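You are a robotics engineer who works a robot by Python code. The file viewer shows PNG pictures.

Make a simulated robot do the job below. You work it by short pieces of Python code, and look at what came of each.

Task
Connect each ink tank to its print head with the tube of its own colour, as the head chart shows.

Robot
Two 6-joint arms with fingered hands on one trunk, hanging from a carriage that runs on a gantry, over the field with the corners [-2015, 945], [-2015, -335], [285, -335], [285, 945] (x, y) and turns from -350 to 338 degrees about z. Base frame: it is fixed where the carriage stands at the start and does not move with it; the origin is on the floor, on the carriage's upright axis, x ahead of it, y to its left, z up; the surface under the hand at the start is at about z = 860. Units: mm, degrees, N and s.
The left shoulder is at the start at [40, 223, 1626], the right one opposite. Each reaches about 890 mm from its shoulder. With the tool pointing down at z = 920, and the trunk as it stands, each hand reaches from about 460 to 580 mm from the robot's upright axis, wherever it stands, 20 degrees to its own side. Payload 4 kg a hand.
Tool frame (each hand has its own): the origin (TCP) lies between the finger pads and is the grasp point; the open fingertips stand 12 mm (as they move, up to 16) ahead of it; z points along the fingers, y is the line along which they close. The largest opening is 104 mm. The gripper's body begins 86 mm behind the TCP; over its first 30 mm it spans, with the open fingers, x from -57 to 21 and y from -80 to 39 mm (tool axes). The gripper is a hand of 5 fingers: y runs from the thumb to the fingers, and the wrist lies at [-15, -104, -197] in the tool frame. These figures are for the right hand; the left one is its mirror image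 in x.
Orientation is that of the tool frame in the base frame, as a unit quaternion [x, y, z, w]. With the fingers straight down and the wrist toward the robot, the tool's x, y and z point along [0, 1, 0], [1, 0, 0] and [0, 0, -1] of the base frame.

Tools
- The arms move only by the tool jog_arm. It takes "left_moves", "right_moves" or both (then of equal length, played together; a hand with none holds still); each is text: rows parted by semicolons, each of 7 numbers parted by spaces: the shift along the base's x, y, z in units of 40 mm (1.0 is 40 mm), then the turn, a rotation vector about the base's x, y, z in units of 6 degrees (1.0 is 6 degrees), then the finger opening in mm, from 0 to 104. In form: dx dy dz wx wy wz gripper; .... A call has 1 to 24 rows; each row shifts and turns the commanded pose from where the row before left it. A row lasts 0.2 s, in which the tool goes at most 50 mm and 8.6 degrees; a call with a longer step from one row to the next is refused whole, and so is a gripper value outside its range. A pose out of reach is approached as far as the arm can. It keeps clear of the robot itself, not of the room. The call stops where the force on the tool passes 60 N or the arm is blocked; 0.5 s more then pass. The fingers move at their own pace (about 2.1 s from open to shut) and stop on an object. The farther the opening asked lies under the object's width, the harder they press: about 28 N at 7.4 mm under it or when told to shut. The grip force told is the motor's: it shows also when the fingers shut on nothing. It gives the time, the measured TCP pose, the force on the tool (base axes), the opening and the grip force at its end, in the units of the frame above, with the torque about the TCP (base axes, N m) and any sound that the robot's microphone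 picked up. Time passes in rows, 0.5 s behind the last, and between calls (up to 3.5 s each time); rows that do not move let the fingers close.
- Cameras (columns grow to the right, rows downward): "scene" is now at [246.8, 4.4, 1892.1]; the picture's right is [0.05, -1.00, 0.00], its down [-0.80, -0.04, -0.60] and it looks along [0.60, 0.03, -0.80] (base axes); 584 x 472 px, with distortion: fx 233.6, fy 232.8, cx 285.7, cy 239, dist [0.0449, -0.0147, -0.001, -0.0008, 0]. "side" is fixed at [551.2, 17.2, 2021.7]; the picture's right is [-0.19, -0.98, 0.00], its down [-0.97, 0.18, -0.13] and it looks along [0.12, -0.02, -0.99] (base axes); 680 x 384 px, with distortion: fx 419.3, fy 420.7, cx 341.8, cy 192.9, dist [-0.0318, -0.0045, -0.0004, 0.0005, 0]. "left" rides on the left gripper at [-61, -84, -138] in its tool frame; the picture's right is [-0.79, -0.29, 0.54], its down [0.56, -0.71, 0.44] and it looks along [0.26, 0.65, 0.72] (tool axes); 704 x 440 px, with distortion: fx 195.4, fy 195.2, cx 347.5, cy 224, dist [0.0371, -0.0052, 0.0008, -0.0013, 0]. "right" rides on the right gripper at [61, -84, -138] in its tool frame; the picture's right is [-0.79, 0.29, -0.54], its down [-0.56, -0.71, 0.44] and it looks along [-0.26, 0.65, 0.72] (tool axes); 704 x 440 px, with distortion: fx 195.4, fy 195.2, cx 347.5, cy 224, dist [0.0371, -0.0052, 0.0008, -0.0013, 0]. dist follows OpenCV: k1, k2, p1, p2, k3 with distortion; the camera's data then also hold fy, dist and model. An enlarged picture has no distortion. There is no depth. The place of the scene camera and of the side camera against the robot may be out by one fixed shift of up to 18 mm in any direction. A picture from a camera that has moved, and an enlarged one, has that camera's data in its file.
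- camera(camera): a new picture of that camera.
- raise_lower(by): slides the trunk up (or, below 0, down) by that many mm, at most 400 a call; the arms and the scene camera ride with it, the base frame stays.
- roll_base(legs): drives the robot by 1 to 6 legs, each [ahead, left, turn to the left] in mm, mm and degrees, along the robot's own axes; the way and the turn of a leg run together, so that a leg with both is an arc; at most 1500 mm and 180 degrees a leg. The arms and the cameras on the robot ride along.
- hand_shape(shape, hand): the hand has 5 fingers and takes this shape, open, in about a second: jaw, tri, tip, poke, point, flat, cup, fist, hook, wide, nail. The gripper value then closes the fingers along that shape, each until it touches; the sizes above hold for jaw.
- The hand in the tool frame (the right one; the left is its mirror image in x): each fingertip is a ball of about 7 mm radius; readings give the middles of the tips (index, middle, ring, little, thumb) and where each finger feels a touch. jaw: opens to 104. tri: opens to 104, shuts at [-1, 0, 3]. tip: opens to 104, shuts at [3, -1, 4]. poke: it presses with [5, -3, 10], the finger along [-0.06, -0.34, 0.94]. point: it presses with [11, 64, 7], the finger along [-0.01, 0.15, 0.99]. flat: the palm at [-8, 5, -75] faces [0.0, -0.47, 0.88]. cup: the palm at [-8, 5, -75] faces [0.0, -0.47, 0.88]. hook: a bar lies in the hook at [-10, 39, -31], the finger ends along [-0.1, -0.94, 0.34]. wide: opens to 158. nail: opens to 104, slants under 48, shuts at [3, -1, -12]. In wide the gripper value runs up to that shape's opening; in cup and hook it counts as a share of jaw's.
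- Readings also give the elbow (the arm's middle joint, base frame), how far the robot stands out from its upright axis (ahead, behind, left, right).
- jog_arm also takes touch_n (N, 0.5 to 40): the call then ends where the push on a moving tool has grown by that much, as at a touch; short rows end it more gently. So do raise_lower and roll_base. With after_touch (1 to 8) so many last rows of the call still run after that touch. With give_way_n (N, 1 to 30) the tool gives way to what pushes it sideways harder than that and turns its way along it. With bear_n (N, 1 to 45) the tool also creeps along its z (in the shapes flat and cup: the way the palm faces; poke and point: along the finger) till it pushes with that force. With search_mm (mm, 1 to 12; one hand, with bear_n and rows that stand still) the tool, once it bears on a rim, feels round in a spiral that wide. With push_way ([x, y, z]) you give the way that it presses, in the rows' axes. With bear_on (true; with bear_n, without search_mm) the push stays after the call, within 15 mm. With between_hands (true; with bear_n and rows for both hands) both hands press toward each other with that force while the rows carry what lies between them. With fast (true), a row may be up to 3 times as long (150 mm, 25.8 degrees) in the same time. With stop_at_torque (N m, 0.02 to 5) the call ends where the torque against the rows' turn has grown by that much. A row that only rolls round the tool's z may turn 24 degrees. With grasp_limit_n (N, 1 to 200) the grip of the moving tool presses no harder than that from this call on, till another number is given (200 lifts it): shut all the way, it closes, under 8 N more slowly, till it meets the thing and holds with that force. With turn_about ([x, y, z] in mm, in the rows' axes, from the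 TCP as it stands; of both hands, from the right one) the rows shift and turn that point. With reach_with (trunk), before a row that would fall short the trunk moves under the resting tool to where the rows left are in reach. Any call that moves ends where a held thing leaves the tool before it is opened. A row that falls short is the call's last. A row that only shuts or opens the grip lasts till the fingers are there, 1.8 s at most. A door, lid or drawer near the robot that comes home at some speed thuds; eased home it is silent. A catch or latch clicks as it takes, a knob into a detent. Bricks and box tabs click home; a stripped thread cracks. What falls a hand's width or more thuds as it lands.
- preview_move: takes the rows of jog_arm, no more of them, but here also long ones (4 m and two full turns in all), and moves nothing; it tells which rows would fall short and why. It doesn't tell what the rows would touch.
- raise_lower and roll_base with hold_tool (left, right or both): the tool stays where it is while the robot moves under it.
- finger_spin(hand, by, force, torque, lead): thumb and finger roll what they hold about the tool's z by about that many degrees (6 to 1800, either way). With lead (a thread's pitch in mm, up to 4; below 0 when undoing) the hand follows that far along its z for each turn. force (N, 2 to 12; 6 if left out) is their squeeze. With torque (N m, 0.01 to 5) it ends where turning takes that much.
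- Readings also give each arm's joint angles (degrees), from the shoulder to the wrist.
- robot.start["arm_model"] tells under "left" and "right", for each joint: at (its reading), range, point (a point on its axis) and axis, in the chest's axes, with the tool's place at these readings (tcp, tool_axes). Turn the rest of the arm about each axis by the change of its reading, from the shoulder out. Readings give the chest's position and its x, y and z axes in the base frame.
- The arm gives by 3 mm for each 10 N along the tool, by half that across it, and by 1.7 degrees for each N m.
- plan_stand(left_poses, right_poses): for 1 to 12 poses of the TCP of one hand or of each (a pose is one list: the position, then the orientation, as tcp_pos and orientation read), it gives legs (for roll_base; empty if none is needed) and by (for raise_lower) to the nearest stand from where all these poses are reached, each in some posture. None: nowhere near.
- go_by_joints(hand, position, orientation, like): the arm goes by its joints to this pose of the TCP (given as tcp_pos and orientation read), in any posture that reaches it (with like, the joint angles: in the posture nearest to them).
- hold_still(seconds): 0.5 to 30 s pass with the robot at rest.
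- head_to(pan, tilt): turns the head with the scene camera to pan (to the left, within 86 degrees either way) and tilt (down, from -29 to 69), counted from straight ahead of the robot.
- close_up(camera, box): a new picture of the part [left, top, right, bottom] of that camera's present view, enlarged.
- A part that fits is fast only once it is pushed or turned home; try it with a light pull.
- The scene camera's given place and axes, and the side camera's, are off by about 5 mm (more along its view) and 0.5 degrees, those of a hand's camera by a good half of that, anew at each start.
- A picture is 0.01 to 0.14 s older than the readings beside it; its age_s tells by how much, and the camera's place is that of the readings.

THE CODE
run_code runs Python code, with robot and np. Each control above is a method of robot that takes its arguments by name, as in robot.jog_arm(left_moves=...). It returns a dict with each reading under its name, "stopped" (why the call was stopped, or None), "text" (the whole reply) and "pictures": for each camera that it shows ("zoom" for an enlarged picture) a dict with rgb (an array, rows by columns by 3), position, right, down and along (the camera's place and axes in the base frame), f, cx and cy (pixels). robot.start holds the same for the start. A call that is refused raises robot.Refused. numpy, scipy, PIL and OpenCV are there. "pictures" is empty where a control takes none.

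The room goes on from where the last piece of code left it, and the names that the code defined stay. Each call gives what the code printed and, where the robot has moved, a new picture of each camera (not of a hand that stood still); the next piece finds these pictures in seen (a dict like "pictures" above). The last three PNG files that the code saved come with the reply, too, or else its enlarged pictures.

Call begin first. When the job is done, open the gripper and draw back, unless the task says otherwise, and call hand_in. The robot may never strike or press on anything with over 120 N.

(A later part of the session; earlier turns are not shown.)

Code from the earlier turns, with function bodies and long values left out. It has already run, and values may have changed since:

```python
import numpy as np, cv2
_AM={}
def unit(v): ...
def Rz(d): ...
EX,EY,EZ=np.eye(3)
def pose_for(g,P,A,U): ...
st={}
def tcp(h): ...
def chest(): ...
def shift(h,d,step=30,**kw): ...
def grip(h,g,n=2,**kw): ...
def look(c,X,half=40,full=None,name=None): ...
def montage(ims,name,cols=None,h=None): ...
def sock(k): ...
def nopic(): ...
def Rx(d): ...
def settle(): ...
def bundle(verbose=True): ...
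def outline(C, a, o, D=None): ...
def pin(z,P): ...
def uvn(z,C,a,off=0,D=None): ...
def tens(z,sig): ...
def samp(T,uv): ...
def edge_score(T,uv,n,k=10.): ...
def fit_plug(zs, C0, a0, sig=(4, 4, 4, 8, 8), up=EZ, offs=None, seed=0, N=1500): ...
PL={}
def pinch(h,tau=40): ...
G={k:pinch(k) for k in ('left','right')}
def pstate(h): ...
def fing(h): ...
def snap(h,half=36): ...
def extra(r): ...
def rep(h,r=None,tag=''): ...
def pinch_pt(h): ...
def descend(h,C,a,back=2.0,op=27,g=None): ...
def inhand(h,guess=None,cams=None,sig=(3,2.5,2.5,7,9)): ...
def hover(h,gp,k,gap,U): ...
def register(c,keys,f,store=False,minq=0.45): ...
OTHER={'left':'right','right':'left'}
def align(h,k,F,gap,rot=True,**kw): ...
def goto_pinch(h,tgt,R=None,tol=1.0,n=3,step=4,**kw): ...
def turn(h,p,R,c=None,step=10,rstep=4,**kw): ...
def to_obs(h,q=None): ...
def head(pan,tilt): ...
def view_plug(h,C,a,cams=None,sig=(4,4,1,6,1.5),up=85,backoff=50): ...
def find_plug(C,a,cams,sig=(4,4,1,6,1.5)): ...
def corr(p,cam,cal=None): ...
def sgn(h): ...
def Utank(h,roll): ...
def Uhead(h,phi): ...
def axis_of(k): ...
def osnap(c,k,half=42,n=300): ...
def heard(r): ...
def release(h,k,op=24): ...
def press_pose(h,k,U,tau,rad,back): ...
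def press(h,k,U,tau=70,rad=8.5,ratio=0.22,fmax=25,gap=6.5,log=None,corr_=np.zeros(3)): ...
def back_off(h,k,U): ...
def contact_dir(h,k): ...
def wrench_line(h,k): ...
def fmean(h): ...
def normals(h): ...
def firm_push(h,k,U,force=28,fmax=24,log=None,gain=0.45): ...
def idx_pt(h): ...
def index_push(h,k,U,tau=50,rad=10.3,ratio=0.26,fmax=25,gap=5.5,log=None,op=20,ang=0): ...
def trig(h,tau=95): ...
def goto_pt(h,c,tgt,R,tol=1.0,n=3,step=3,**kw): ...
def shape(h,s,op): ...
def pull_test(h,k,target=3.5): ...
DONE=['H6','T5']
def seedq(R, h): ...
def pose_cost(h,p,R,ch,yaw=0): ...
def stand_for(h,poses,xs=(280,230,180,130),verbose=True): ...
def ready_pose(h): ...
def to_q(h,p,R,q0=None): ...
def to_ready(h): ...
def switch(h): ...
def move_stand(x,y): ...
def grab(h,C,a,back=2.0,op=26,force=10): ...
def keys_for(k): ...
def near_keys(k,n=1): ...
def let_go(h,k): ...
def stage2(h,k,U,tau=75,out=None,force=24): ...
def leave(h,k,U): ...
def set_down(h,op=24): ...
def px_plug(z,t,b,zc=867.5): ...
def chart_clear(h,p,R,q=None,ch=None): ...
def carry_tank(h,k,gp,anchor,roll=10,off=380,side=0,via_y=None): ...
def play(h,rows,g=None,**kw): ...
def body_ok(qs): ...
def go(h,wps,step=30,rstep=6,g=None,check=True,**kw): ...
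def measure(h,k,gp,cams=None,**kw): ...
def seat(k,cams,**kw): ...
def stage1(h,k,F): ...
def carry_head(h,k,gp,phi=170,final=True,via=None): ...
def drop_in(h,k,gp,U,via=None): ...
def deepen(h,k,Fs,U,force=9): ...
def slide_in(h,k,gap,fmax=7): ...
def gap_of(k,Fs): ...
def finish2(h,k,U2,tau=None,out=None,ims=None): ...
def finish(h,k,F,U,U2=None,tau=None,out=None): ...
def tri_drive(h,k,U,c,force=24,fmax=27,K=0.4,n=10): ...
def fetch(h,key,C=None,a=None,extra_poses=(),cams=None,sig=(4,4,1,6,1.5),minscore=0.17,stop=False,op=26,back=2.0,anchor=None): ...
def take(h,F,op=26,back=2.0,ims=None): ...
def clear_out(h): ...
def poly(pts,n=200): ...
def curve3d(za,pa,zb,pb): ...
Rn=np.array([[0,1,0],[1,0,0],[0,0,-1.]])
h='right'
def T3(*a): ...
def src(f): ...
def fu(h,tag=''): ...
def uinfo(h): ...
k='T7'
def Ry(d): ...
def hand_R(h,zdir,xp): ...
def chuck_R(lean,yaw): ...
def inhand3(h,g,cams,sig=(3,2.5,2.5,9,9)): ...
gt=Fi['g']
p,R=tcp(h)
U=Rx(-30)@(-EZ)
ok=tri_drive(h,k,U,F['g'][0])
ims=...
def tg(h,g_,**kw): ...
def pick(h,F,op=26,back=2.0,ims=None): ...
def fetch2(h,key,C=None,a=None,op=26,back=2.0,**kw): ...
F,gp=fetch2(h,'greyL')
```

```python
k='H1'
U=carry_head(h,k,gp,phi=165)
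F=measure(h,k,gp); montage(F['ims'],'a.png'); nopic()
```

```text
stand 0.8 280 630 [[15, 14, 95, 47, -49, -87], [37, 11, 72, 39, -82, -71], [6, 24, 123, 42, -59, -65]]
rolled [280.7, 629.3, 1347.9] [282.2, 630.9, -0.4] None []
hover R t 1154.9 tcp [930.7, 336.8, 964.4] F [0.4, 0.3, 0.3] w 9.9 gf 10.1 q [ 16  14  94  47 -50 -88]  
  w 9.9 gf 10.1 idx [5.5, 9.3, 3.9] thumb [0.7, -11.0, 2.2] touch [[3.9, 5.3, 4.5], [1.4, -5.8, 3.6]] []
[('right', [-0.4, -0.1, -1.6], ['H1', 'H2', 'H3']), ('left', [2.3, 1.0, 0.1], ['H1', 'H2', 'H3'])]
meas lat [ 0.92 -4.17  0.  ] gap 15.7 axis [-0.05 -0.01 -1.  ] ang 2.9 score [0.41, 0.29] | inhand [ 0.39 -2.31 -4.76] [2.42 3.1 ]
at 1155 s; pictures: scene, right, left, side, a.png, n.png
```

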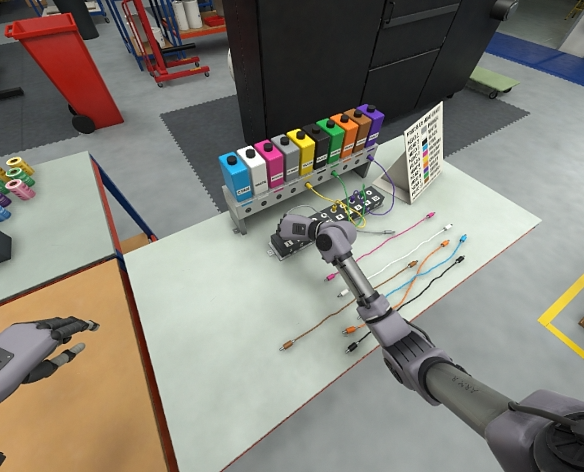

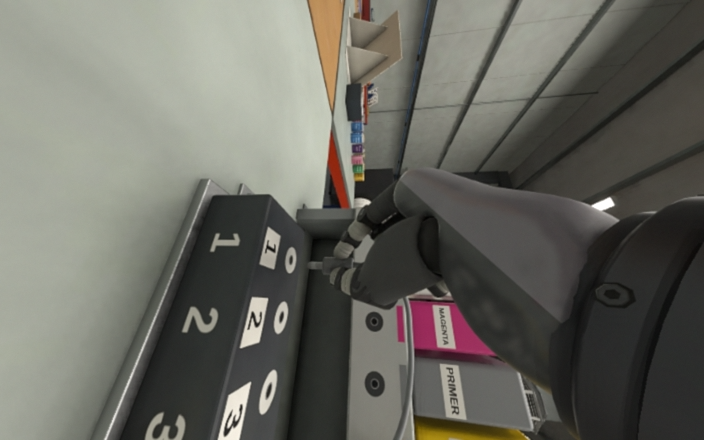

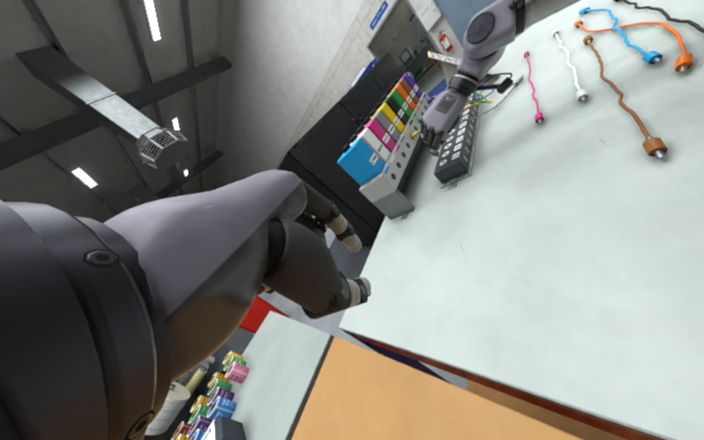

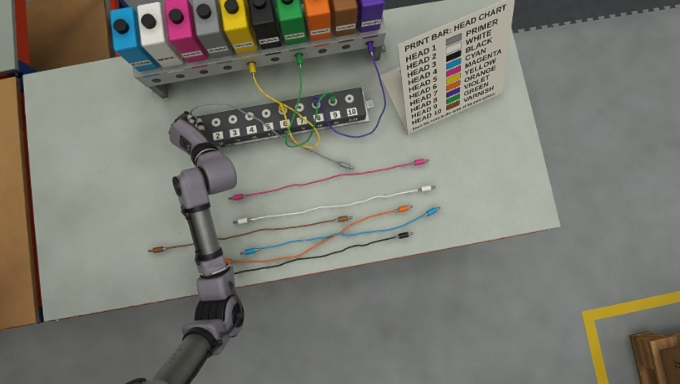

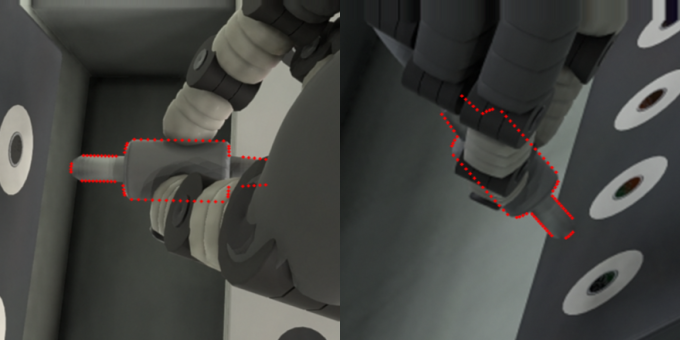

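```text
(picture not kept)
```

```python
def rest_in(h,k,F,U):
    global finish2
    keep=finish2; box={}
    def stub(*a,**kw): box['a']=a; box['kw']=kw; return None
    finish2=stub
    try: finish(h,k,F,U)
    finally: finish2=keep
    return box
def chuck(h,k,U2,tau=65,force=18):
    global tri_drive
    keep=tri_drive
    def stub(h_,k_,*a,**kw):
        tg(h,18,grasp_limit_n=6); tg(h,0,grasp_limit_n=6); tg(h,0,grasp_limit_n=force); fing(h); return False
    tri_drive=stub
    try: out=stage2(h,k,U2,tau=tau)
    finally: tri_drive=keep
    rep(h,tag='chucked'); return out
box=rest_in(h,k,F,U)
U2=Uhead(h,160)
out=chuck(h,k,U2,65); print(type(out), out[0] if isinstance(out,tuple) else out)
montage([osnap(h,k),osnap(OTHER[h],k)],'b.png'); nopic()
```

```text
[('right', [-0.7, -0.6, -0.8], ['H1', 'H2', 'H3']), ('left', [2.3, 1.0, 0.0], ['H1', 'H2', 'H3'])]
meas lat [-0.55 -0.25  0.  ] gap 3.1 axis [-0.    0.01 -1.  ] ang 0.4 score [0.34, 0.19] | inhand [ 1.07 -1.05 -5.52] [2.12 3.08]
  in ['2.6:2.1N', '4.3:2.3N', '5.1:4.0N', '6.6:3.1N', '9.0:5.8N']
H1 shoulder gap 6.0 lat [ 0.14 -0.23  0.  ] axis [-0.01  0.03 -1.  ] [0.43, 0.14]
  at grip [-0.13  0.02  1.24] [0.4, -1.0, 2.6] None
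  w 6.9 gf 18.4 idx [6.0, 9.2, 4.6] thumb [0.6, -10.7, 3.0] touch [[4.8, 6.6, 4.3], [-0.6, -6.9, 2.9]] [[-6.8, 4.7, 2.6]]
chucked R t 1178.8 tcp [928.6, 341.3, 940.5] F [0.4, -0.5, 0.6] w 6.9 gf 18.4 q [ 31  11  79  38 -77 -79]  
<class 'tuple'> False
at 1179 s; pictures: scene, right, side, a.png, b.png, n.png
```

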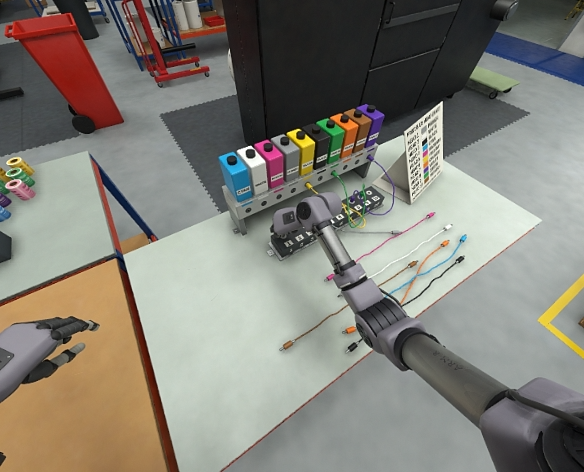

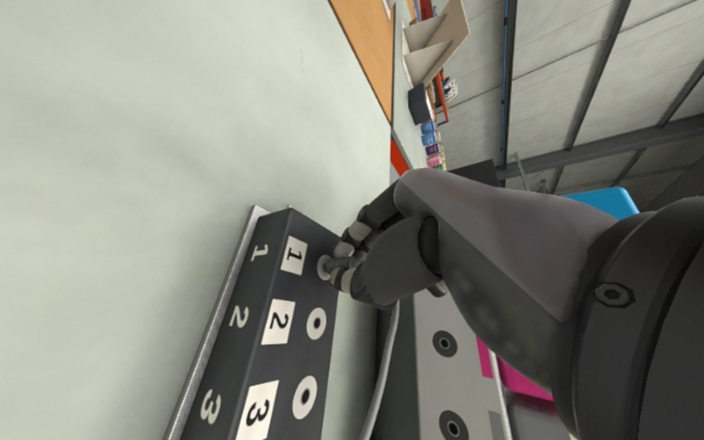

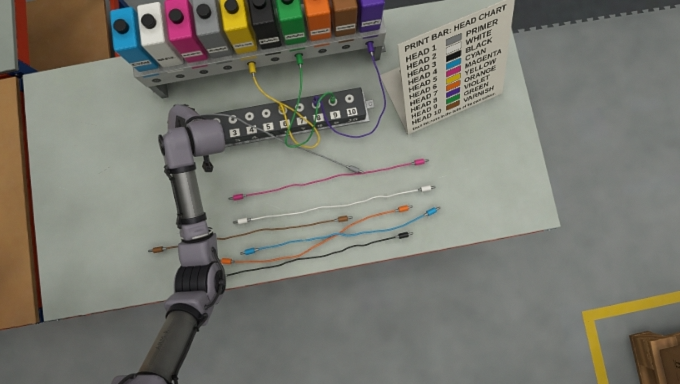

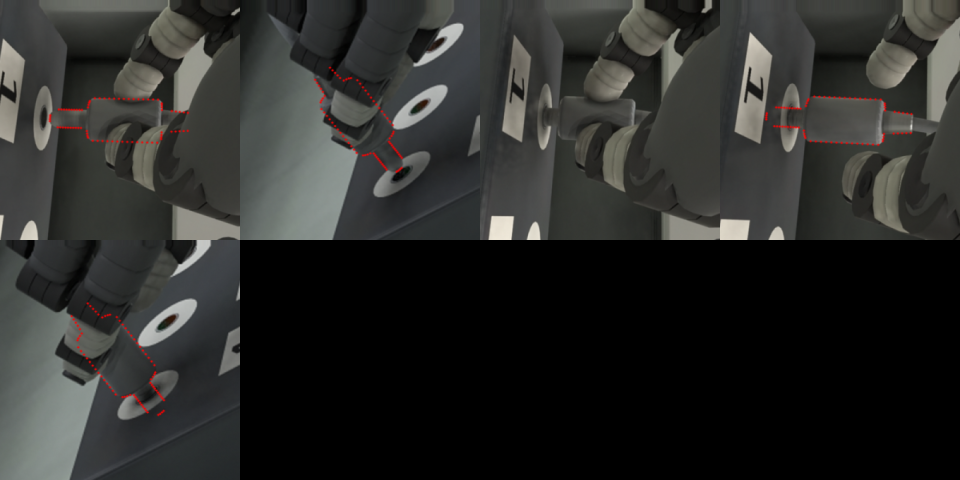

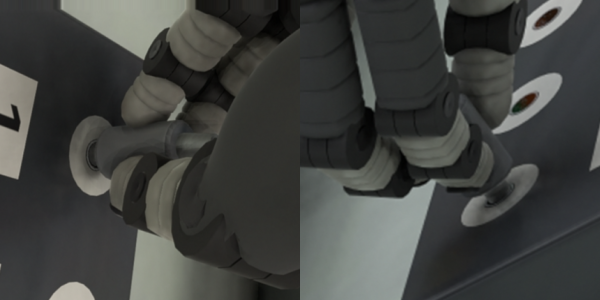

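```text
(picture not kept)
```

```python
def pull_out(h,k,U2,gap=6.0):
    p,R=tcp(h); C=sock(k)+[0,0,gap+13]; u=unit(np.array(U2,float)*[1,1,0])
    gt=(R.T@(C-p),R.T@(-EZ),R.T@u)
    r=shift(h,[0,0,20],step=2.5,touch_n=7); rep(h,tag='out'); fing(h)
    assert not r['stopped'] or tcp(h)[0][2]-p[2]>10
    return gt
def transit(h,kt,gt,roll=2,off=400,side=0,o1=350,gap=16):
    s=sgn(h); S=sock(kt); U=Utank(h,roll); p,R=tcp(h); cp,_=chest(); C=p+R@gt[0]
    go(h,[(p+[-15,0,1030-C[2]],R)],step=10)
    y=float(np.clip(S[1]+s*off,-330,940))
    go(h,[pose_for(gt,[850,cp[1]-s*o1,1055],[0,s*0.6,-0.8],[0,s*0.8,0.6])],step=15,rstep=5)
    move_stand(280,y); fing(h)
    sv=np.array([0,side,0.])
    go(h,[pose_for(gt,[880,S[1]+side*1.5,1065],Rz(s*40)@[0.94,0,-0.34],Rz(s*40)@[0.34,0,0.94]),pose_for(gt,S+[-105,0,55]+sv,EX,U),pose_for(gt,S+[-65,0,10]+sv*0.6,EX,U)],step=15,rstep=5)
    r=go(h,[hover(h,gt,kt,gap,U)],step=5,touch_n=3); rep(h,tag='hover'); fing(h)
    return U
gt=pull_out(h,k,U2); print(gt)
k='T4'
U=transit(h,k,gt)
F=measure(h,k,gt,cams=[h,OTHER[h],'side']); montage(F['ims'],'a.png'); print(F['g']); nopic()
```

```text
out R t 1180.0 tcp [928.5, 341.3, 941.2] F [1.0, 0.1, -0.7] w 6.2 gf 18.5 q [ 31  11  79  38 -77 -78] touch row 3  
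  w 6.2 gf 18.5 idx [5.7, 10.5, 4.0] thumb [0.6, -10.7, 3.0] touch [[4.7, 7.1, 3.6], [-0.8, -6.2, 3.2]] [[-6.6, 4.8, 2.6]]
Traceback (most recent call last):
  File "code142", line 17, in <module>
    gt=pull_out(h,k,U2); print(gt)
  File "code142", line 5, in pull_out
    assert not r['stopped'] or tcp(h)[0][2]-p[2]>10
           ^^^^^^^^^^^^^^^^^^^^^^^^^^^^^^^^^^^^^^^^
AssertionError
at 1180 s; pictures: scene, side
```

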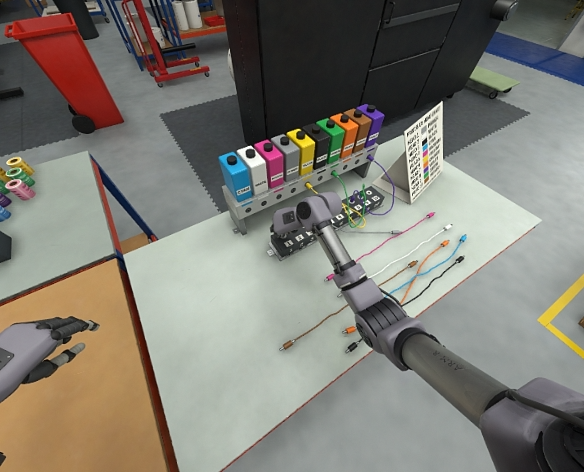

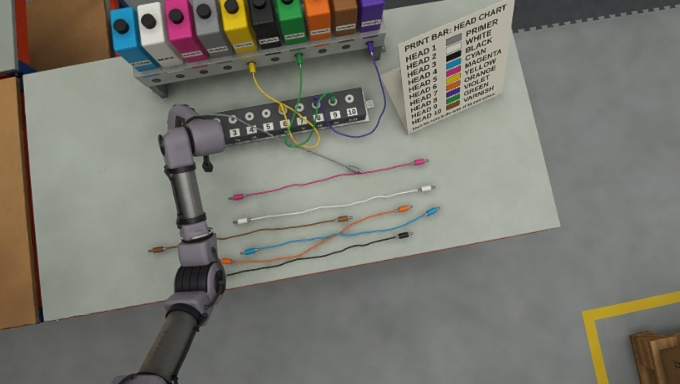

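```python
k='H1'; p0=tcp(h)[0]
for i in range(4):
    shift(h,[0,0,1.5],step=1.5)
    print((tcp(h)[0]-p0).round(1),'F',st[h+'_force'],'M',wrench_line(h,k).round())
    if st[h+'_force'][2]<-6: break
montage([osnap(h,k),osnap(OTHER[h],k)],'b.png'); nopic()
```

```text
[ 0.5  0.1 -1.3] F [0.4, 0.3, -4.2] M [12.  2.  0.]
[1.  1.  1.1] F [0.6, -0.3, -2.2] M [ 8. -0.  0.]
[0.8 1.3 6. ] F [-0.9, -0.2, -0.1] M [  7. -23.   0.]
[0.9 1.7 5. ] F [-0.5, 0.0, -0.1] M [ 10. -28.   0.]
at 1182 s; pictures: scene, right, side, b.png, n.png
```

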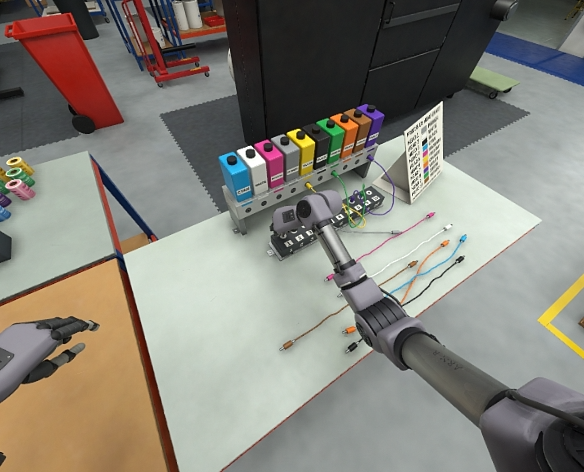

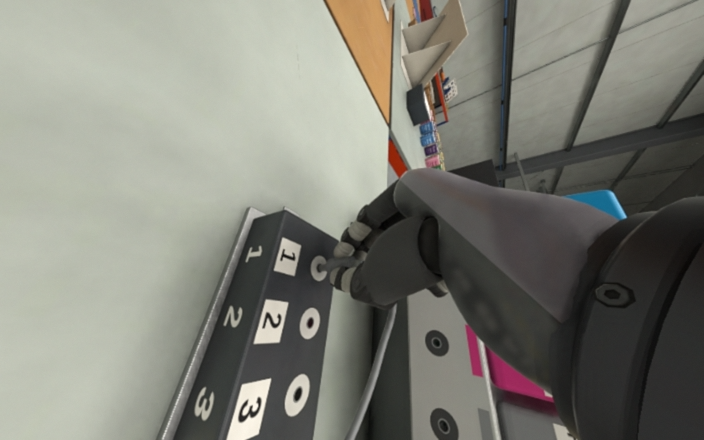

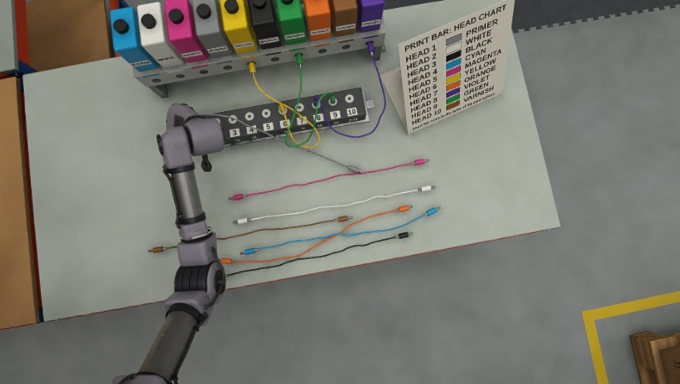

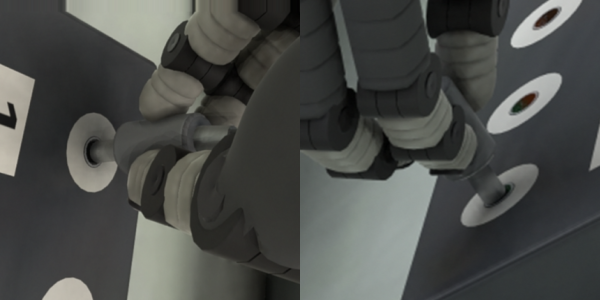

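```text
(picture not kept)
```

```python
def pull_out(h,k,U2,gap=6.0):
    p,R=tcp(h); C=sock(k)+[0,0,gap+13]; u=unit(np.array(U2,float)*[1,1,0])
    gt=(R.T@(C-p),R.T@(-EZ),R.T@u)
    r=shift(h,[0,0,20],step=2,touch_n=12); rep(h,tag='out'); fing(h)
    assert not r['stopped'] or tcp(h)[0][2]-p[2]>10
    return gt
gt=pull_out(h,'H1',U2,gap=11.5); print(gt)
k='T4'
U=transit(h,k,gt)
F=measure(h,k,gt,cams=[h,OTHER[h],'side']); montage(F['ims'],'a.png'); print(F['g']); nopic()
```

```text
out R t 1184.4 tcp [929.4, 341.5, 968.6] F [0.3, 0.2, -0.4] w 6.2 gf 17.9 q [ 32  11  82  38 -80 -76]  
  w 6.2 gf 17.9 idx [5.9, 9.5, 4.0] thumb [0.6, -10.7, 3.0] touch [[4.9, 6.3, 4.0], [-0.9, -6.0, 2.7]] [[-6.6, 5.0, 3.1]]
(array([-1.14,  0.13,  8.23]), array([0.42, 0.  , 0.91]), array([ 0.91, -0.01, -0.42]))
  w 6.2 gf 18.1 idx [5.9, 9.5, 4.0] thumb [0.6, -10.7, 3.0] touch [[3.3, 7.5, 4.4], [-0.7, -6.3, 2.9]] [[-7.3, 5.3, 2.5]]
hover R t 1198.3 tcp [996.8, 228.6, 993.8] F [-0.3, 0.1, -0.3] w 5.1 gf 17.8 q [ 28   5  60 -54 -40 143]  
  w 5.1 gf 17.8 idx [5.9, 9.5, 4.0] thumb [0.6, -10.7, 3.0] touch [[5.0, 5.8, 3.4], [-0.9, -5.9, 3.0]] [[-7.5, 4.9, 2.4]]
[('right', [-0.6, -1.2, -0.3], ['T4', 'T3']), ('left', [2.2, 1.2, 0.6], ['T4', 'T3', 'T2']), ('side', [-0.0, -0.0, -0.1], ['T4', 'T3', 'T2'])]
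meas lat [ 0.    0.38 -2.79] gap 14.2 axis [ 0.99  0.04 -0.14] ang 8.3 score [0.23, 0.27, 0.24] | inhand [ 1.05 -1.22 -6.07] [ -4.3 -33. ]
(array([0.8 , 0.77, 8.86]), array([ 0.29, -0.03,  0.96]), array([ 0.96, -0.01, -0.29]))
at 1205 s; pictures: scene, right, side, a.png, n.png
```

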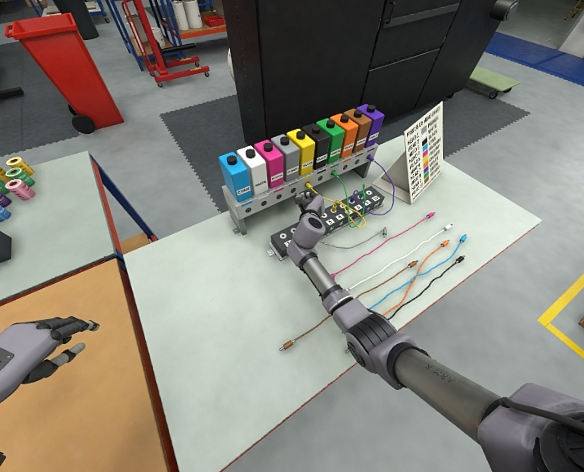

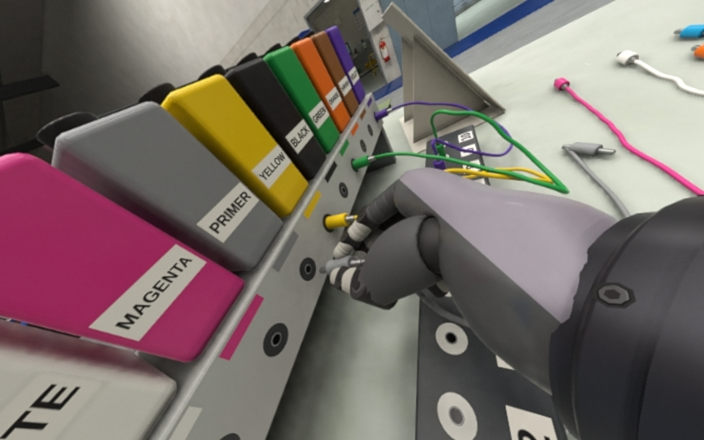

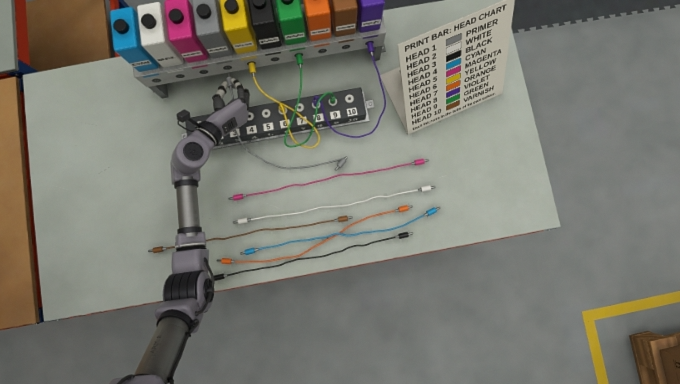

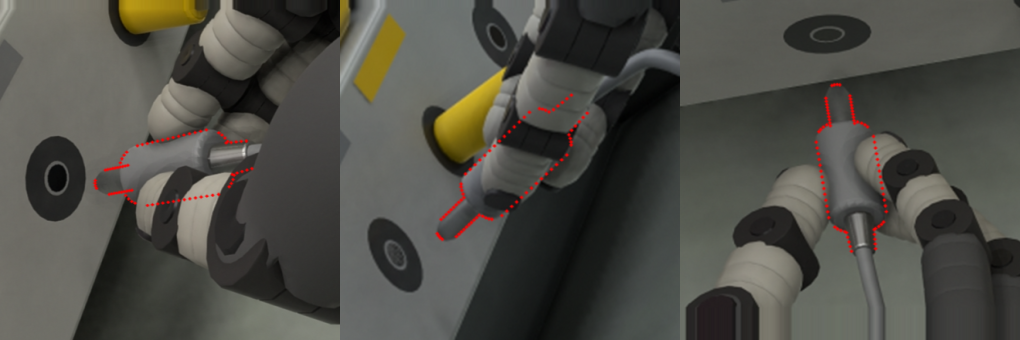

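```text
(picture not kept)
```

```python
def drive_in(h,k,F,U,cams):
    A=axis_of(k)
    align(h,k,F,5); F=measure(h,k,F['g'],cams=cams,sig=(2,2,2,4,5))
    for i in range(3):
        if np.linalg.norm(F['lat'])>0.7 or F['ang']>2 or F['gap']>4:
            align(h,k,F,2.5); F=measure(h,k,F['g'],cams=cams,sig=(2,2,2,4,5))
    ims=list(F['ims'])
    if not(np.linalg.norm(F['lat'])<1.1 and F['ang']<2.8):
        montage(ims,'a.png',h=240); raise RuntimeError('not aligned')
    p0=tcp(h)[0]
    r=shift(h,A*(F['gap']+9),step=1.2,touch_n=4); rep(h,tag='slide')
    d=(tcp(h)[0]-p0)@A-F['gap']; print('depth %.1f'%d,'M',wrench_line(h,k).round())
    ims+=[osnap(OTHER[h],k)]
    if d<3.0:
        montage(ims,'a.png',h=240); raise RuntimeError('tip not in')
    ok=tri_drive(h,k,U,F['g'][0]); print('snap',ok)
    if ok: pull_test(h,k); DONE.append(k)
    ims+=[osnap(OTHER[h],k),osnap(h,k)]
    montage(ims,'a.png',h=240)
    return ok,F
ok,F=drive_in(h,k,F,U,[h,OTHER[h],'side'])
if ok: Fs=leave(h,k,U)
nopic()
```

```text
[('right', [-0.8, -1.5, -0.6], ['T4', 'T3']), ('left', [2.3, 1.2, 0.6], ['T4', 'T3', 'T2']), ('side', [-0.0, -0.0, -0.1], ['T4', 'T3', 'T2'])]
meas lat [0.   0.37 0.32] gap 5.1 axis [ 1.  0. -0.] ang 0.2 score [0.24, 0.19, 0.28] | inhand [ 1.59 -0.65 -6.11] [ -3.89 -33.38]
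[('right', [-1.3, -0.7, -1.7], ['T4', 'T3']), ('left', [2.3, 1.1, 0.6], ['T4', 'T3', 'T2']), ('side', [-0.0, -0.0, -0.1], ['T4', 'T3', 'T2'])]
meas lat [0.   0.11 0.53] gap 2.9 axis [ 1.  0. -0.] ang 0.3 score [0.25, 0.17, 0.26] | inhand [ 2.2   0.21 -5.55] [ -3.88 -33.52]
slide R t 1210.4 tcp [1016.6, 228.5, 992.7] F [0.1, 0.7, -0.8] w 5.1 gf 18.7 q [ 30   6  48 -74 -34 169] touch row 10 
depth 6.2 M [  0. -56. -13.]
  push fa 14.2 fu 4.4 ft -1.4 | back 14.4 u 0.4 t -1.3 | Mu -26 Mt -50 | th [-0.6, -10.8, 2.9] touch xx--x gf 24  
  push fa 9.1 fu 1.3 ft 0.8 | back 11.9 u 1.8 t -1.0 | Mu -28 Mt -16 | th [-0.6, -10.8, 2.9] touch xx--x gf 24 ['heard: snap'] 
snap True
  pull fa 2.0 ;  pull fa -1.7 ;  pull fa -5.6 ;
T4 shoulder gap -0.0 lat [ 0.   -0.76  0.1 ] axis [ 1.   -0.03 -0.03] [0.12, 0.27]
left R t 1225.1 tcp [976.4, 227.1, 1064.4] F [-0.3, -0.2, -0.2] w 27.9 gf 0.2 q [ 24   5  74 -54 -44 143]
at 1228 s; pictures: scene, right, side, a.png, n.png
```

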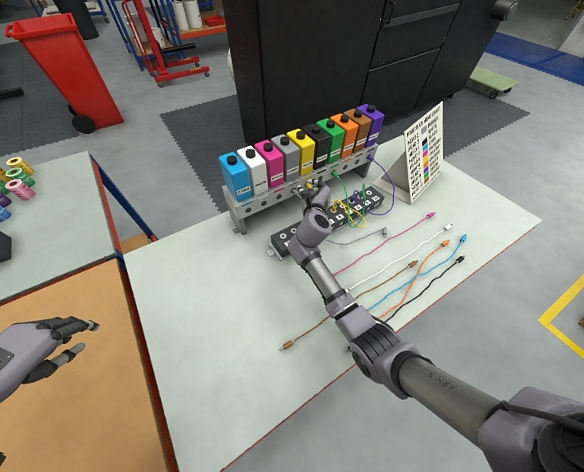

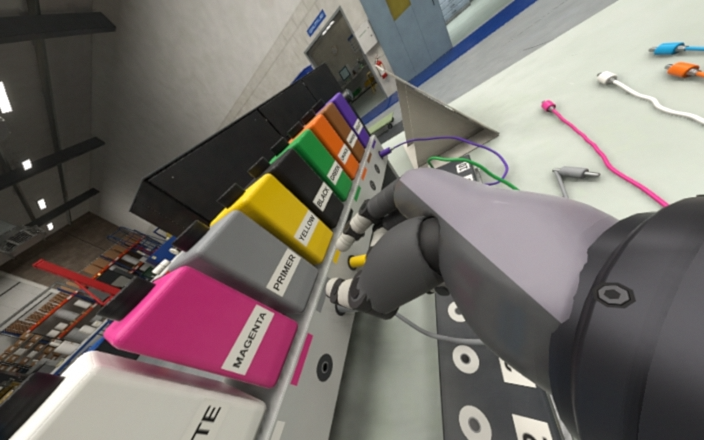

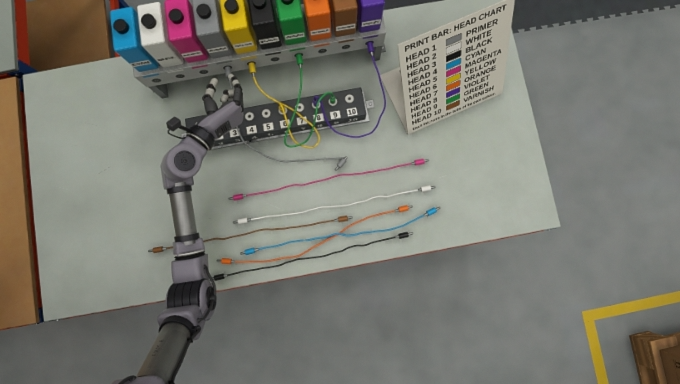

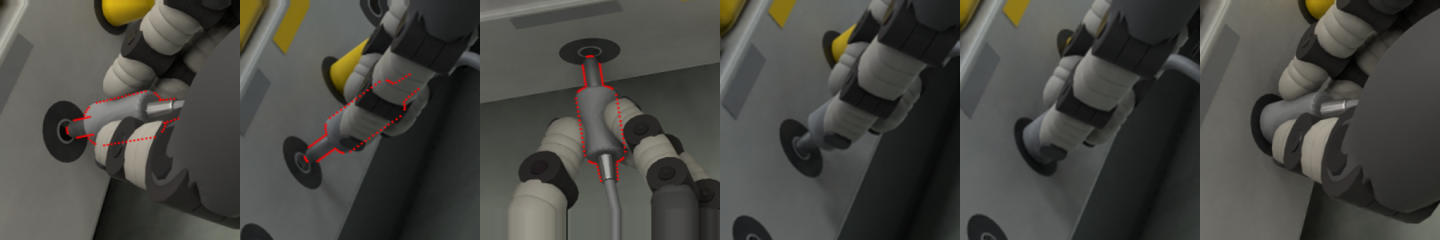

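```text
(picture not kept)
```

```python
print(_AM[h]['lo'],_AM[h]['hi'])
clear_out(h)
z=look('side',[770,0,868],100,name='a.png'); nopic()
```

```text
[ -66.  -23.    2. -164. -115. -172.] [170. 147. 144. 164. 115. 172.]
obs R t 1233.3 tcp [788.6, 395.8, 1083.5] F [0.0, 0.0, 0.2] w 25.8 gf 0.2 q [ 13  22 126  42 -89  49]
at 1233 s; pictures: scene, right, side, a.png, n.png
```

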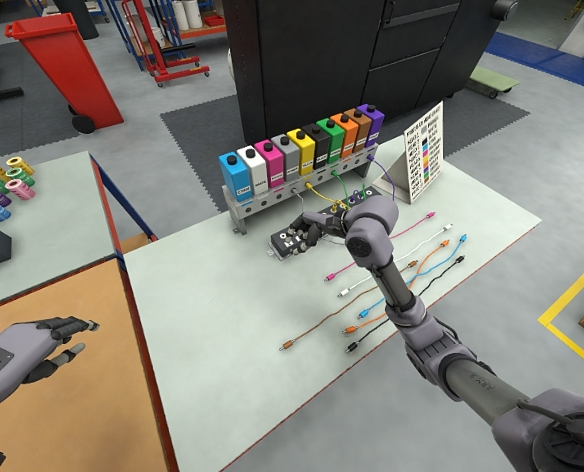

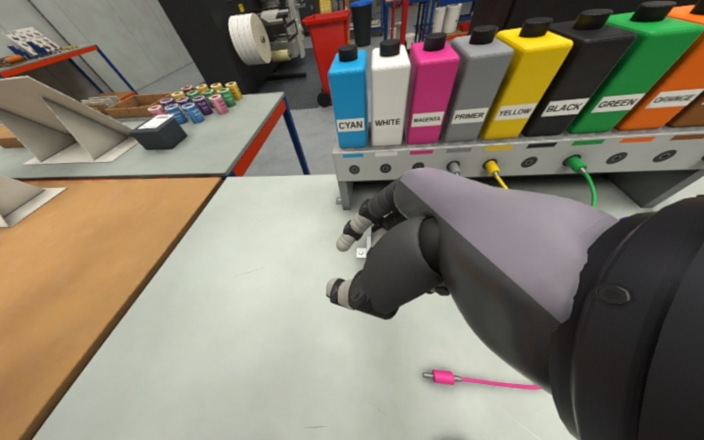

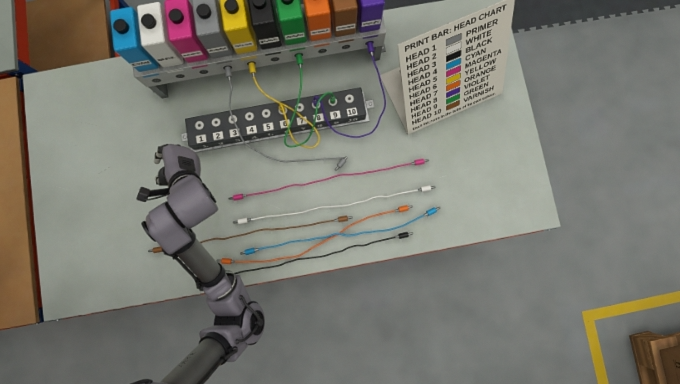

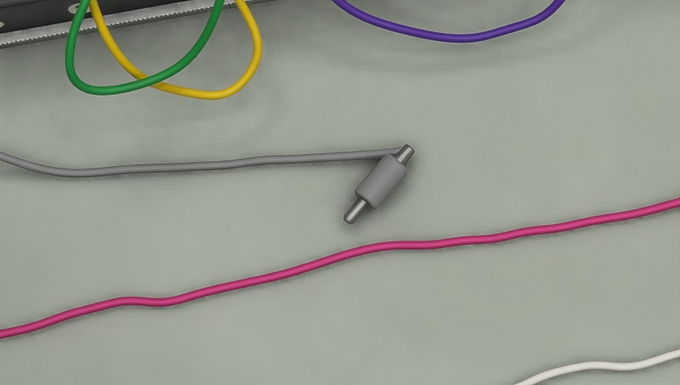

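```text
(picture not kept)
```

```python
z=look('side',[850,170,890],130,name='a.png')
z3=look('left',[850,190,900],110,name='c.png')
z2=look('scene',[850,170,890],130,name='b.png')
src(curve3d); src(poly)
```

```text
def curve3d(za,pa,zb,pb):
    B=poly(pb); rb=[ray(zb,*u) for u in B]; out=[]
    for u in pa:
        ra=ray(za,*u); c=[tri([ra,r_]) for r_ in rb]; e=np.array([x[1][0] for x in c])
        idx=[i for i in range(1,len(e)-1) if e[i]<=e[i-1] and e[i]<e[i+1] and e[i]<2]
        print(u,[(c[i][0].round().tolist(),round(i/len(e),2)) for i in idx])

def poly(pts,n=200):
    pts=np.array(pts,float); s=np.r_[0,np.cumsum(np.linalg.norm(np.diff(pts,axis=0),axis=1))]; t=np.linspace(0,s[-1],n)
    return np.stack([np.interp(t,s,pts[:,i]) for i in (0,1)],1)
at 1233 s; pictures: a.png, c.png, b.png
```

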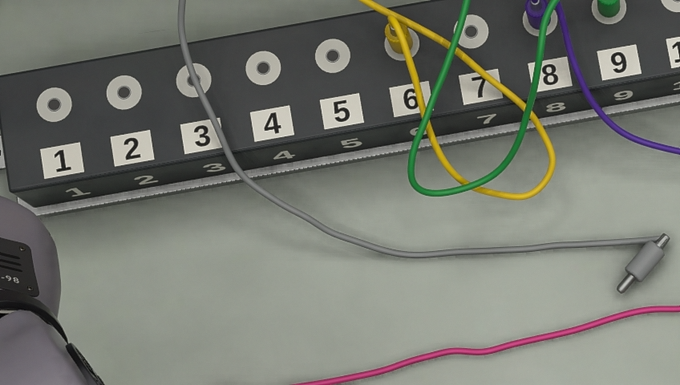

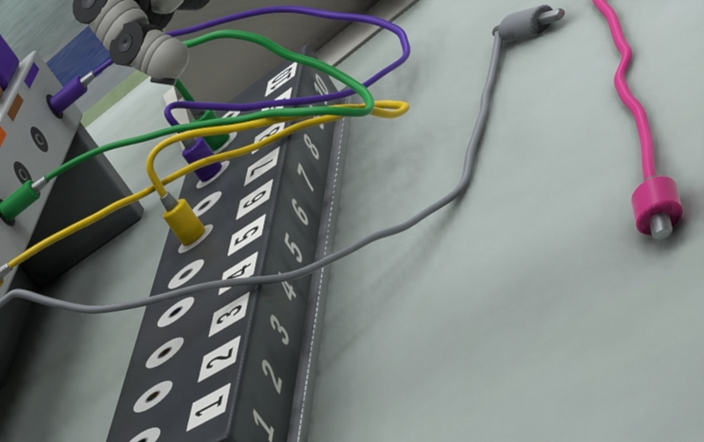

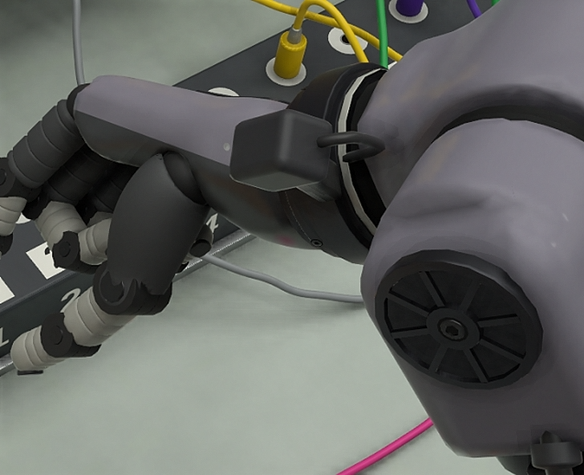

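```python
curve3d(z,[(190,65),(215,120),(240,172),(275,200),(330,232),(400,254)],z3,[(10,293),(90,310),(160,297),(230,283),(290,275),(340,255),(400,229),(460,192),(480,130),(497,35)])
```

```text
(190, 65) [([931.0, 243.0, 951.0], 0.2)]
(215, 120) [([899.0, 236.0, 931.0], 0.32)]
(240, 172) [([868.0, 230.0, 911.0], 0.43)]
(275, 200) [([849.0, 212.0, 897.0], 0.52)]
(330, 232) [([826.0, 183.0, 879.0], 0.63)]
(400, 254) [([807.0, 141.0, 862.0], 0.73)]
at 1233 s; pictures: none, as the robot has not moved
```

```python
h='right'
move_stand(280,430)
def ring_at(h,P,t,zt,op=30):
    t=unit(np.array(t,float)*[1,1,0]); n=np.cross(t,EZ); n=n if n[0]>0 else -n
    yaw=np.degrees(np.arctan2(n[1],n[0]))+sgn(h)*12   # the tips' line is skewed 12 degrees against tool y
    R=Rz(yaw)@Rn; tgt=np.array([P[0],P[1],zt])
    go(h,[(tgt+[0,0,70]-R@G[h][0],R)],step=20,g=op)
    r=go(h,[(tgt-R@G[h][0],R)],step=4,touch_n=2.5); rep(h,tag='ring'); fing(h); return R
print(Rn, (Rz(12)@Rn)@np.array([6.7,30,1.2]), (Rz(-12)@Rn)@np.array([6.7,30,1.2]))
```

```text
rolled [280.2, 433.3, 1348.6] [277.5, 433.6, -0.5] None []
[[ 0.  1.  0.]
 [ 1.  0.  0.]
 [ 0.  0. -1.]] [27.95 12.79 -1.2 ] [30.74  0.32 -1.2 ]
at 1235 s; pictures: scene, right, left, side
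```

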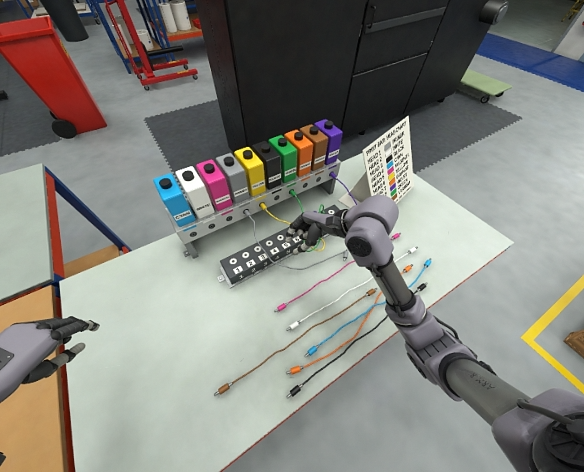

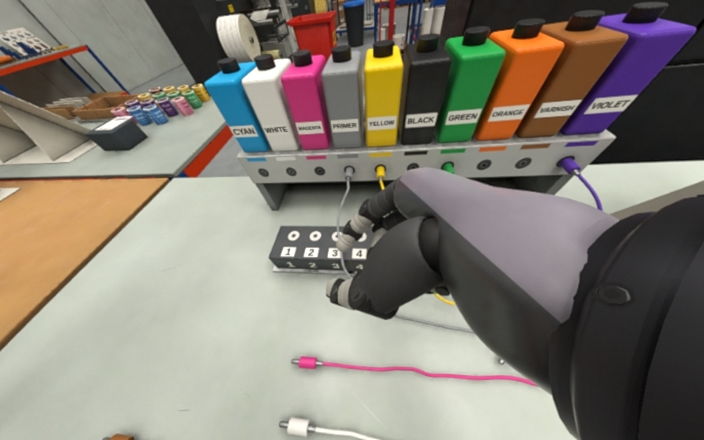

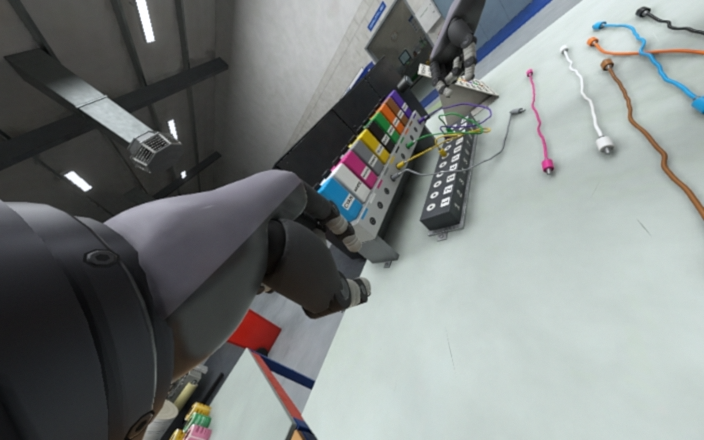

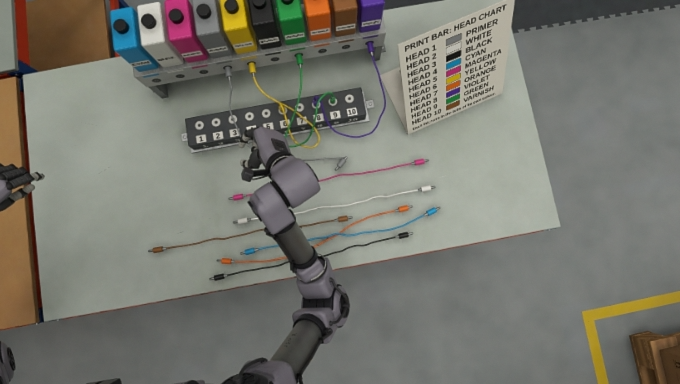

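```python
def ring_at(h,P,t,zt,op=30):
    t=unit(np.array(t,float)*[1,1,0]); n=np.cross(t,EZ); n=n if n[0]>0 else -n
    yaw=np.degrees(np.arctan2(n[1],n[0]))-sgn(h)*12
    R=Rz(yaw)@Rn; tgt=np.array([P[0],P[1],zt])
    go(h,[(tgt+[0,0,70]-R@G[h][0],R)],step=20,g=op)
    r=go(h,[(tgt-R@G[h][0],R)],step=4,touch_n=2.5); rep(h,tag='ring'); fing(h); return R
R=ring_at(h,[823,177],[0.45,0.89,0],871.5)
tg(h,0,grasp_limit_n=4); fing(h)
i0=snap(h)
p,R=tcp(h)
r=go(h,[(p+[-8,12,14],R),(p+[-28,70,32],R)],step=6,touch_n=3); rep(h); fing(h)
montage([i0,snap(h)],'b.png')
z=look('side',[810,100,868],130,name='a.png'); z3=look('left',[810,150,880],110,name='c.png')
```

```text
[[ 14.  15. 124.  31. -94.  45.]
 [ 15.   9. 122.  20. -96.  40.]
 [ 15.   3. 119.  10. -97.  36.]
 [ 16.  -1. 116.  -1. -95.  32.]
 [ 16.  -5. 111. -10. -92.  30.]
 [ 16.  -9. 107. -19. -89.  30.]
 [ 16. -11. 101. -27. -85.  32.]
 [ 16. -13.  95. -35. -81.  35.]]
Traceback (most recent call last):
  File "code150", line 7, in <module>
    R=ring_at(h,[823,177],[0.45,0.89,0],871.5)
  File "code150", line 5, in ring_at
    go(h,[(tgt+[0,0,70]-R@G[h][0],R)],step=20,g=op)
    ~~^^^^^^^^^^^^^^^^^^^^^^^^^^^^^^^^^^^^^^^^^^^^^
RuntimeError: path not reachable e=0.0
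at 1235 s; pictures: none, as the robot has not moved
```

```python
move_stand(250,570)
R=ring_at(h,[823,177],[0.45,0.89,0],871.5)
tg(h,0,grasp_limit_n=4); fing(h)
i0=snap(h)
p,R=tcp(h)
r=go(h,[(p+[-8,12,14],R),(p+[-28,70,32],R)],step=6,touch_n=3); rep(h); fing(h)
montage([i0,snap(h)],'b.png')
z=look('side',[810,100,868],130,name='a.png'); z3=look('left',[810,150,880],110,name='c.png')
```

```text
rolled [250.6, 571.3, 1348.4] [251.3, 569.7, -0.0] None []
ring R t 1243.7 tcp [822.4, 174.5, 875.8] F [-0.2, -0.1, 0.1] w 29.3 gf 0.0 q [ 18   8  79 -16 -69  40]  
  w 29.3 gf 0.0 idx [7.1, 21.0, 3.8] thumb [-0.5, -22.4, 2.8] touch None 
  w 0.0 gf 3.9 idx [5.8, 4.8, 4.8] thumb [-0.5, -6.5, 3.7] touch None 
 R t 1249.5 tcp [792.7, 244.1, 906.8] F [0.0, -0.7, -0.5] w 0.0 gf 3.8 q [ 14  -2  92 -24 -77  38]  
  w 0.0 gf 3.8 idx [5.7, 4.4, 5.3] thumb [-0.5, -6.5, 3.7] touch None
at 1249 s; pictures: scene, right, left, side, b.png, a.png, c.png
```

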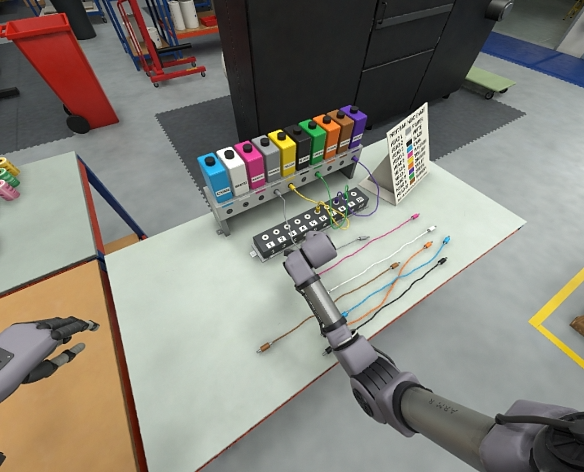

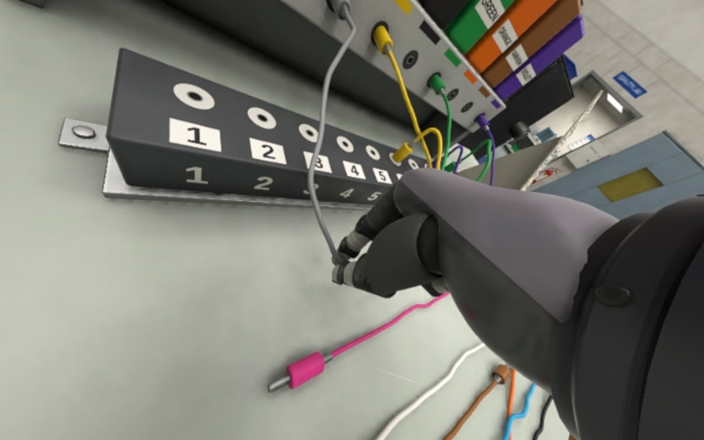

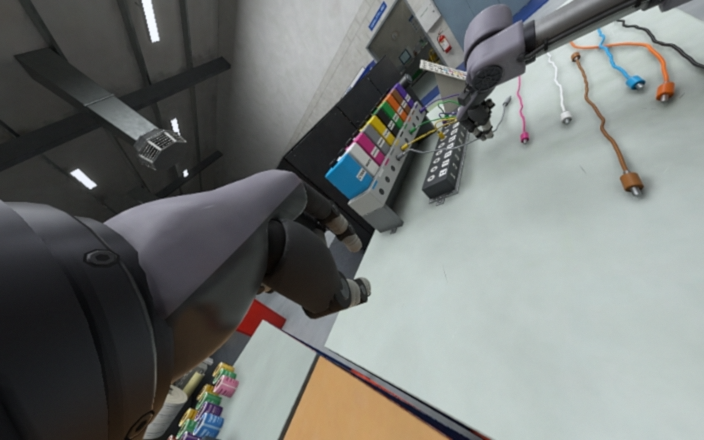

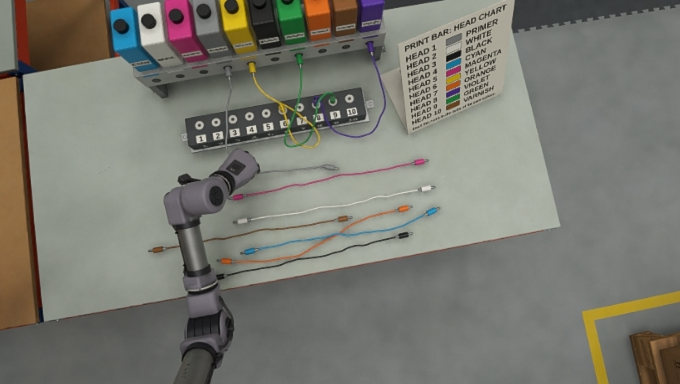

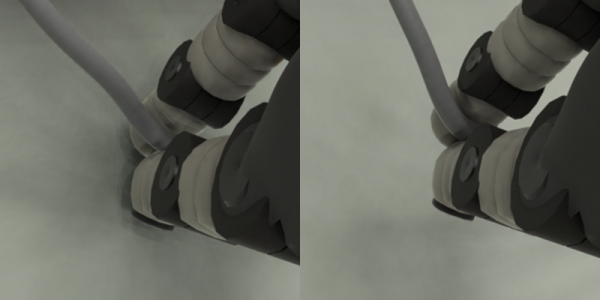

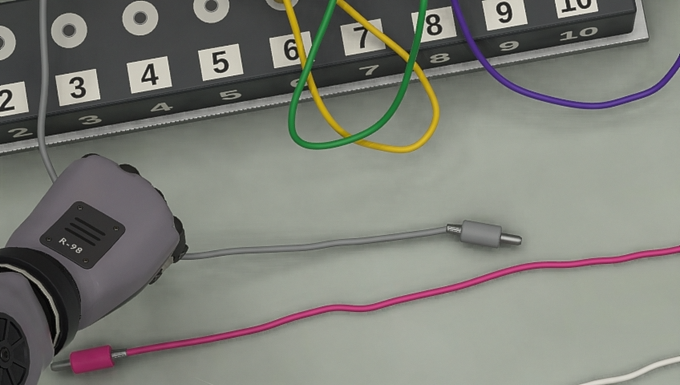

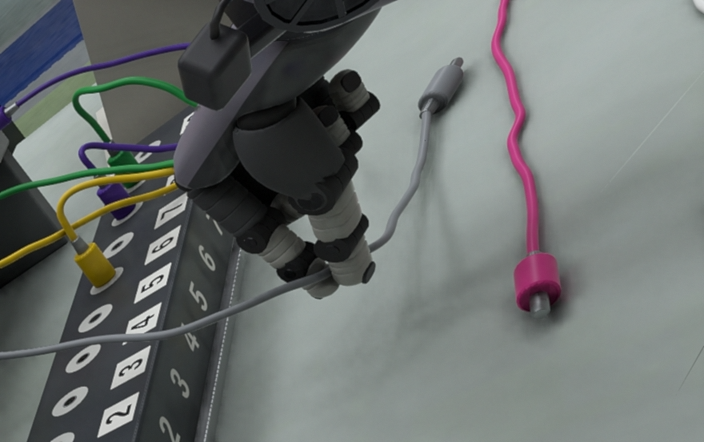

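```python
move_stand(250,570)
p,R=tcp(h); R2=Rz(20)@R
r=go(h,[(np.array([808,315,918.]),R2),(np.array([838,362,922.]),R2),(np.array([845,350,895.]),R2)],step=7,touch_n=3); rep(h)
grip(h,30,3); shift(h,[0,0,40],step=8); shift(h,[-20,0,130],step=20)
to_ready(h)
z=look('side',[800,170,868],130,name='a.png'); nopic()
```

```text
[[ 14.  -2.  92. -24. -77.  36.]
 [ 14.  -4.  93. -23. -76.  31.]
 [ 15.  -6.  94. -22. -75.  25.]
 [ 15.  -7.  94. -20. -75.  20.]
 [ 16. -10.  93. -21. -74.  18.]
 [ 18. -12.  90. -24. -73.  19.]
 [ 20. -14.  87. -26. -72.  20.]
 [ 20. -13.  84. -25. -69.  21.]]
Traceback (most recent call last):
  File "code152", line 3, in <module>
    r=go(h,[(np.array([808,315,918.]),R2),(np.array([838,362,922.]),R2),(np.array([845,350,895.]),R2)],step=7,touch_n=3); rep(h)
RuntimeError: path not reachable e=0.1
at 1249 s; pictures: none, as the robot has not moved
```

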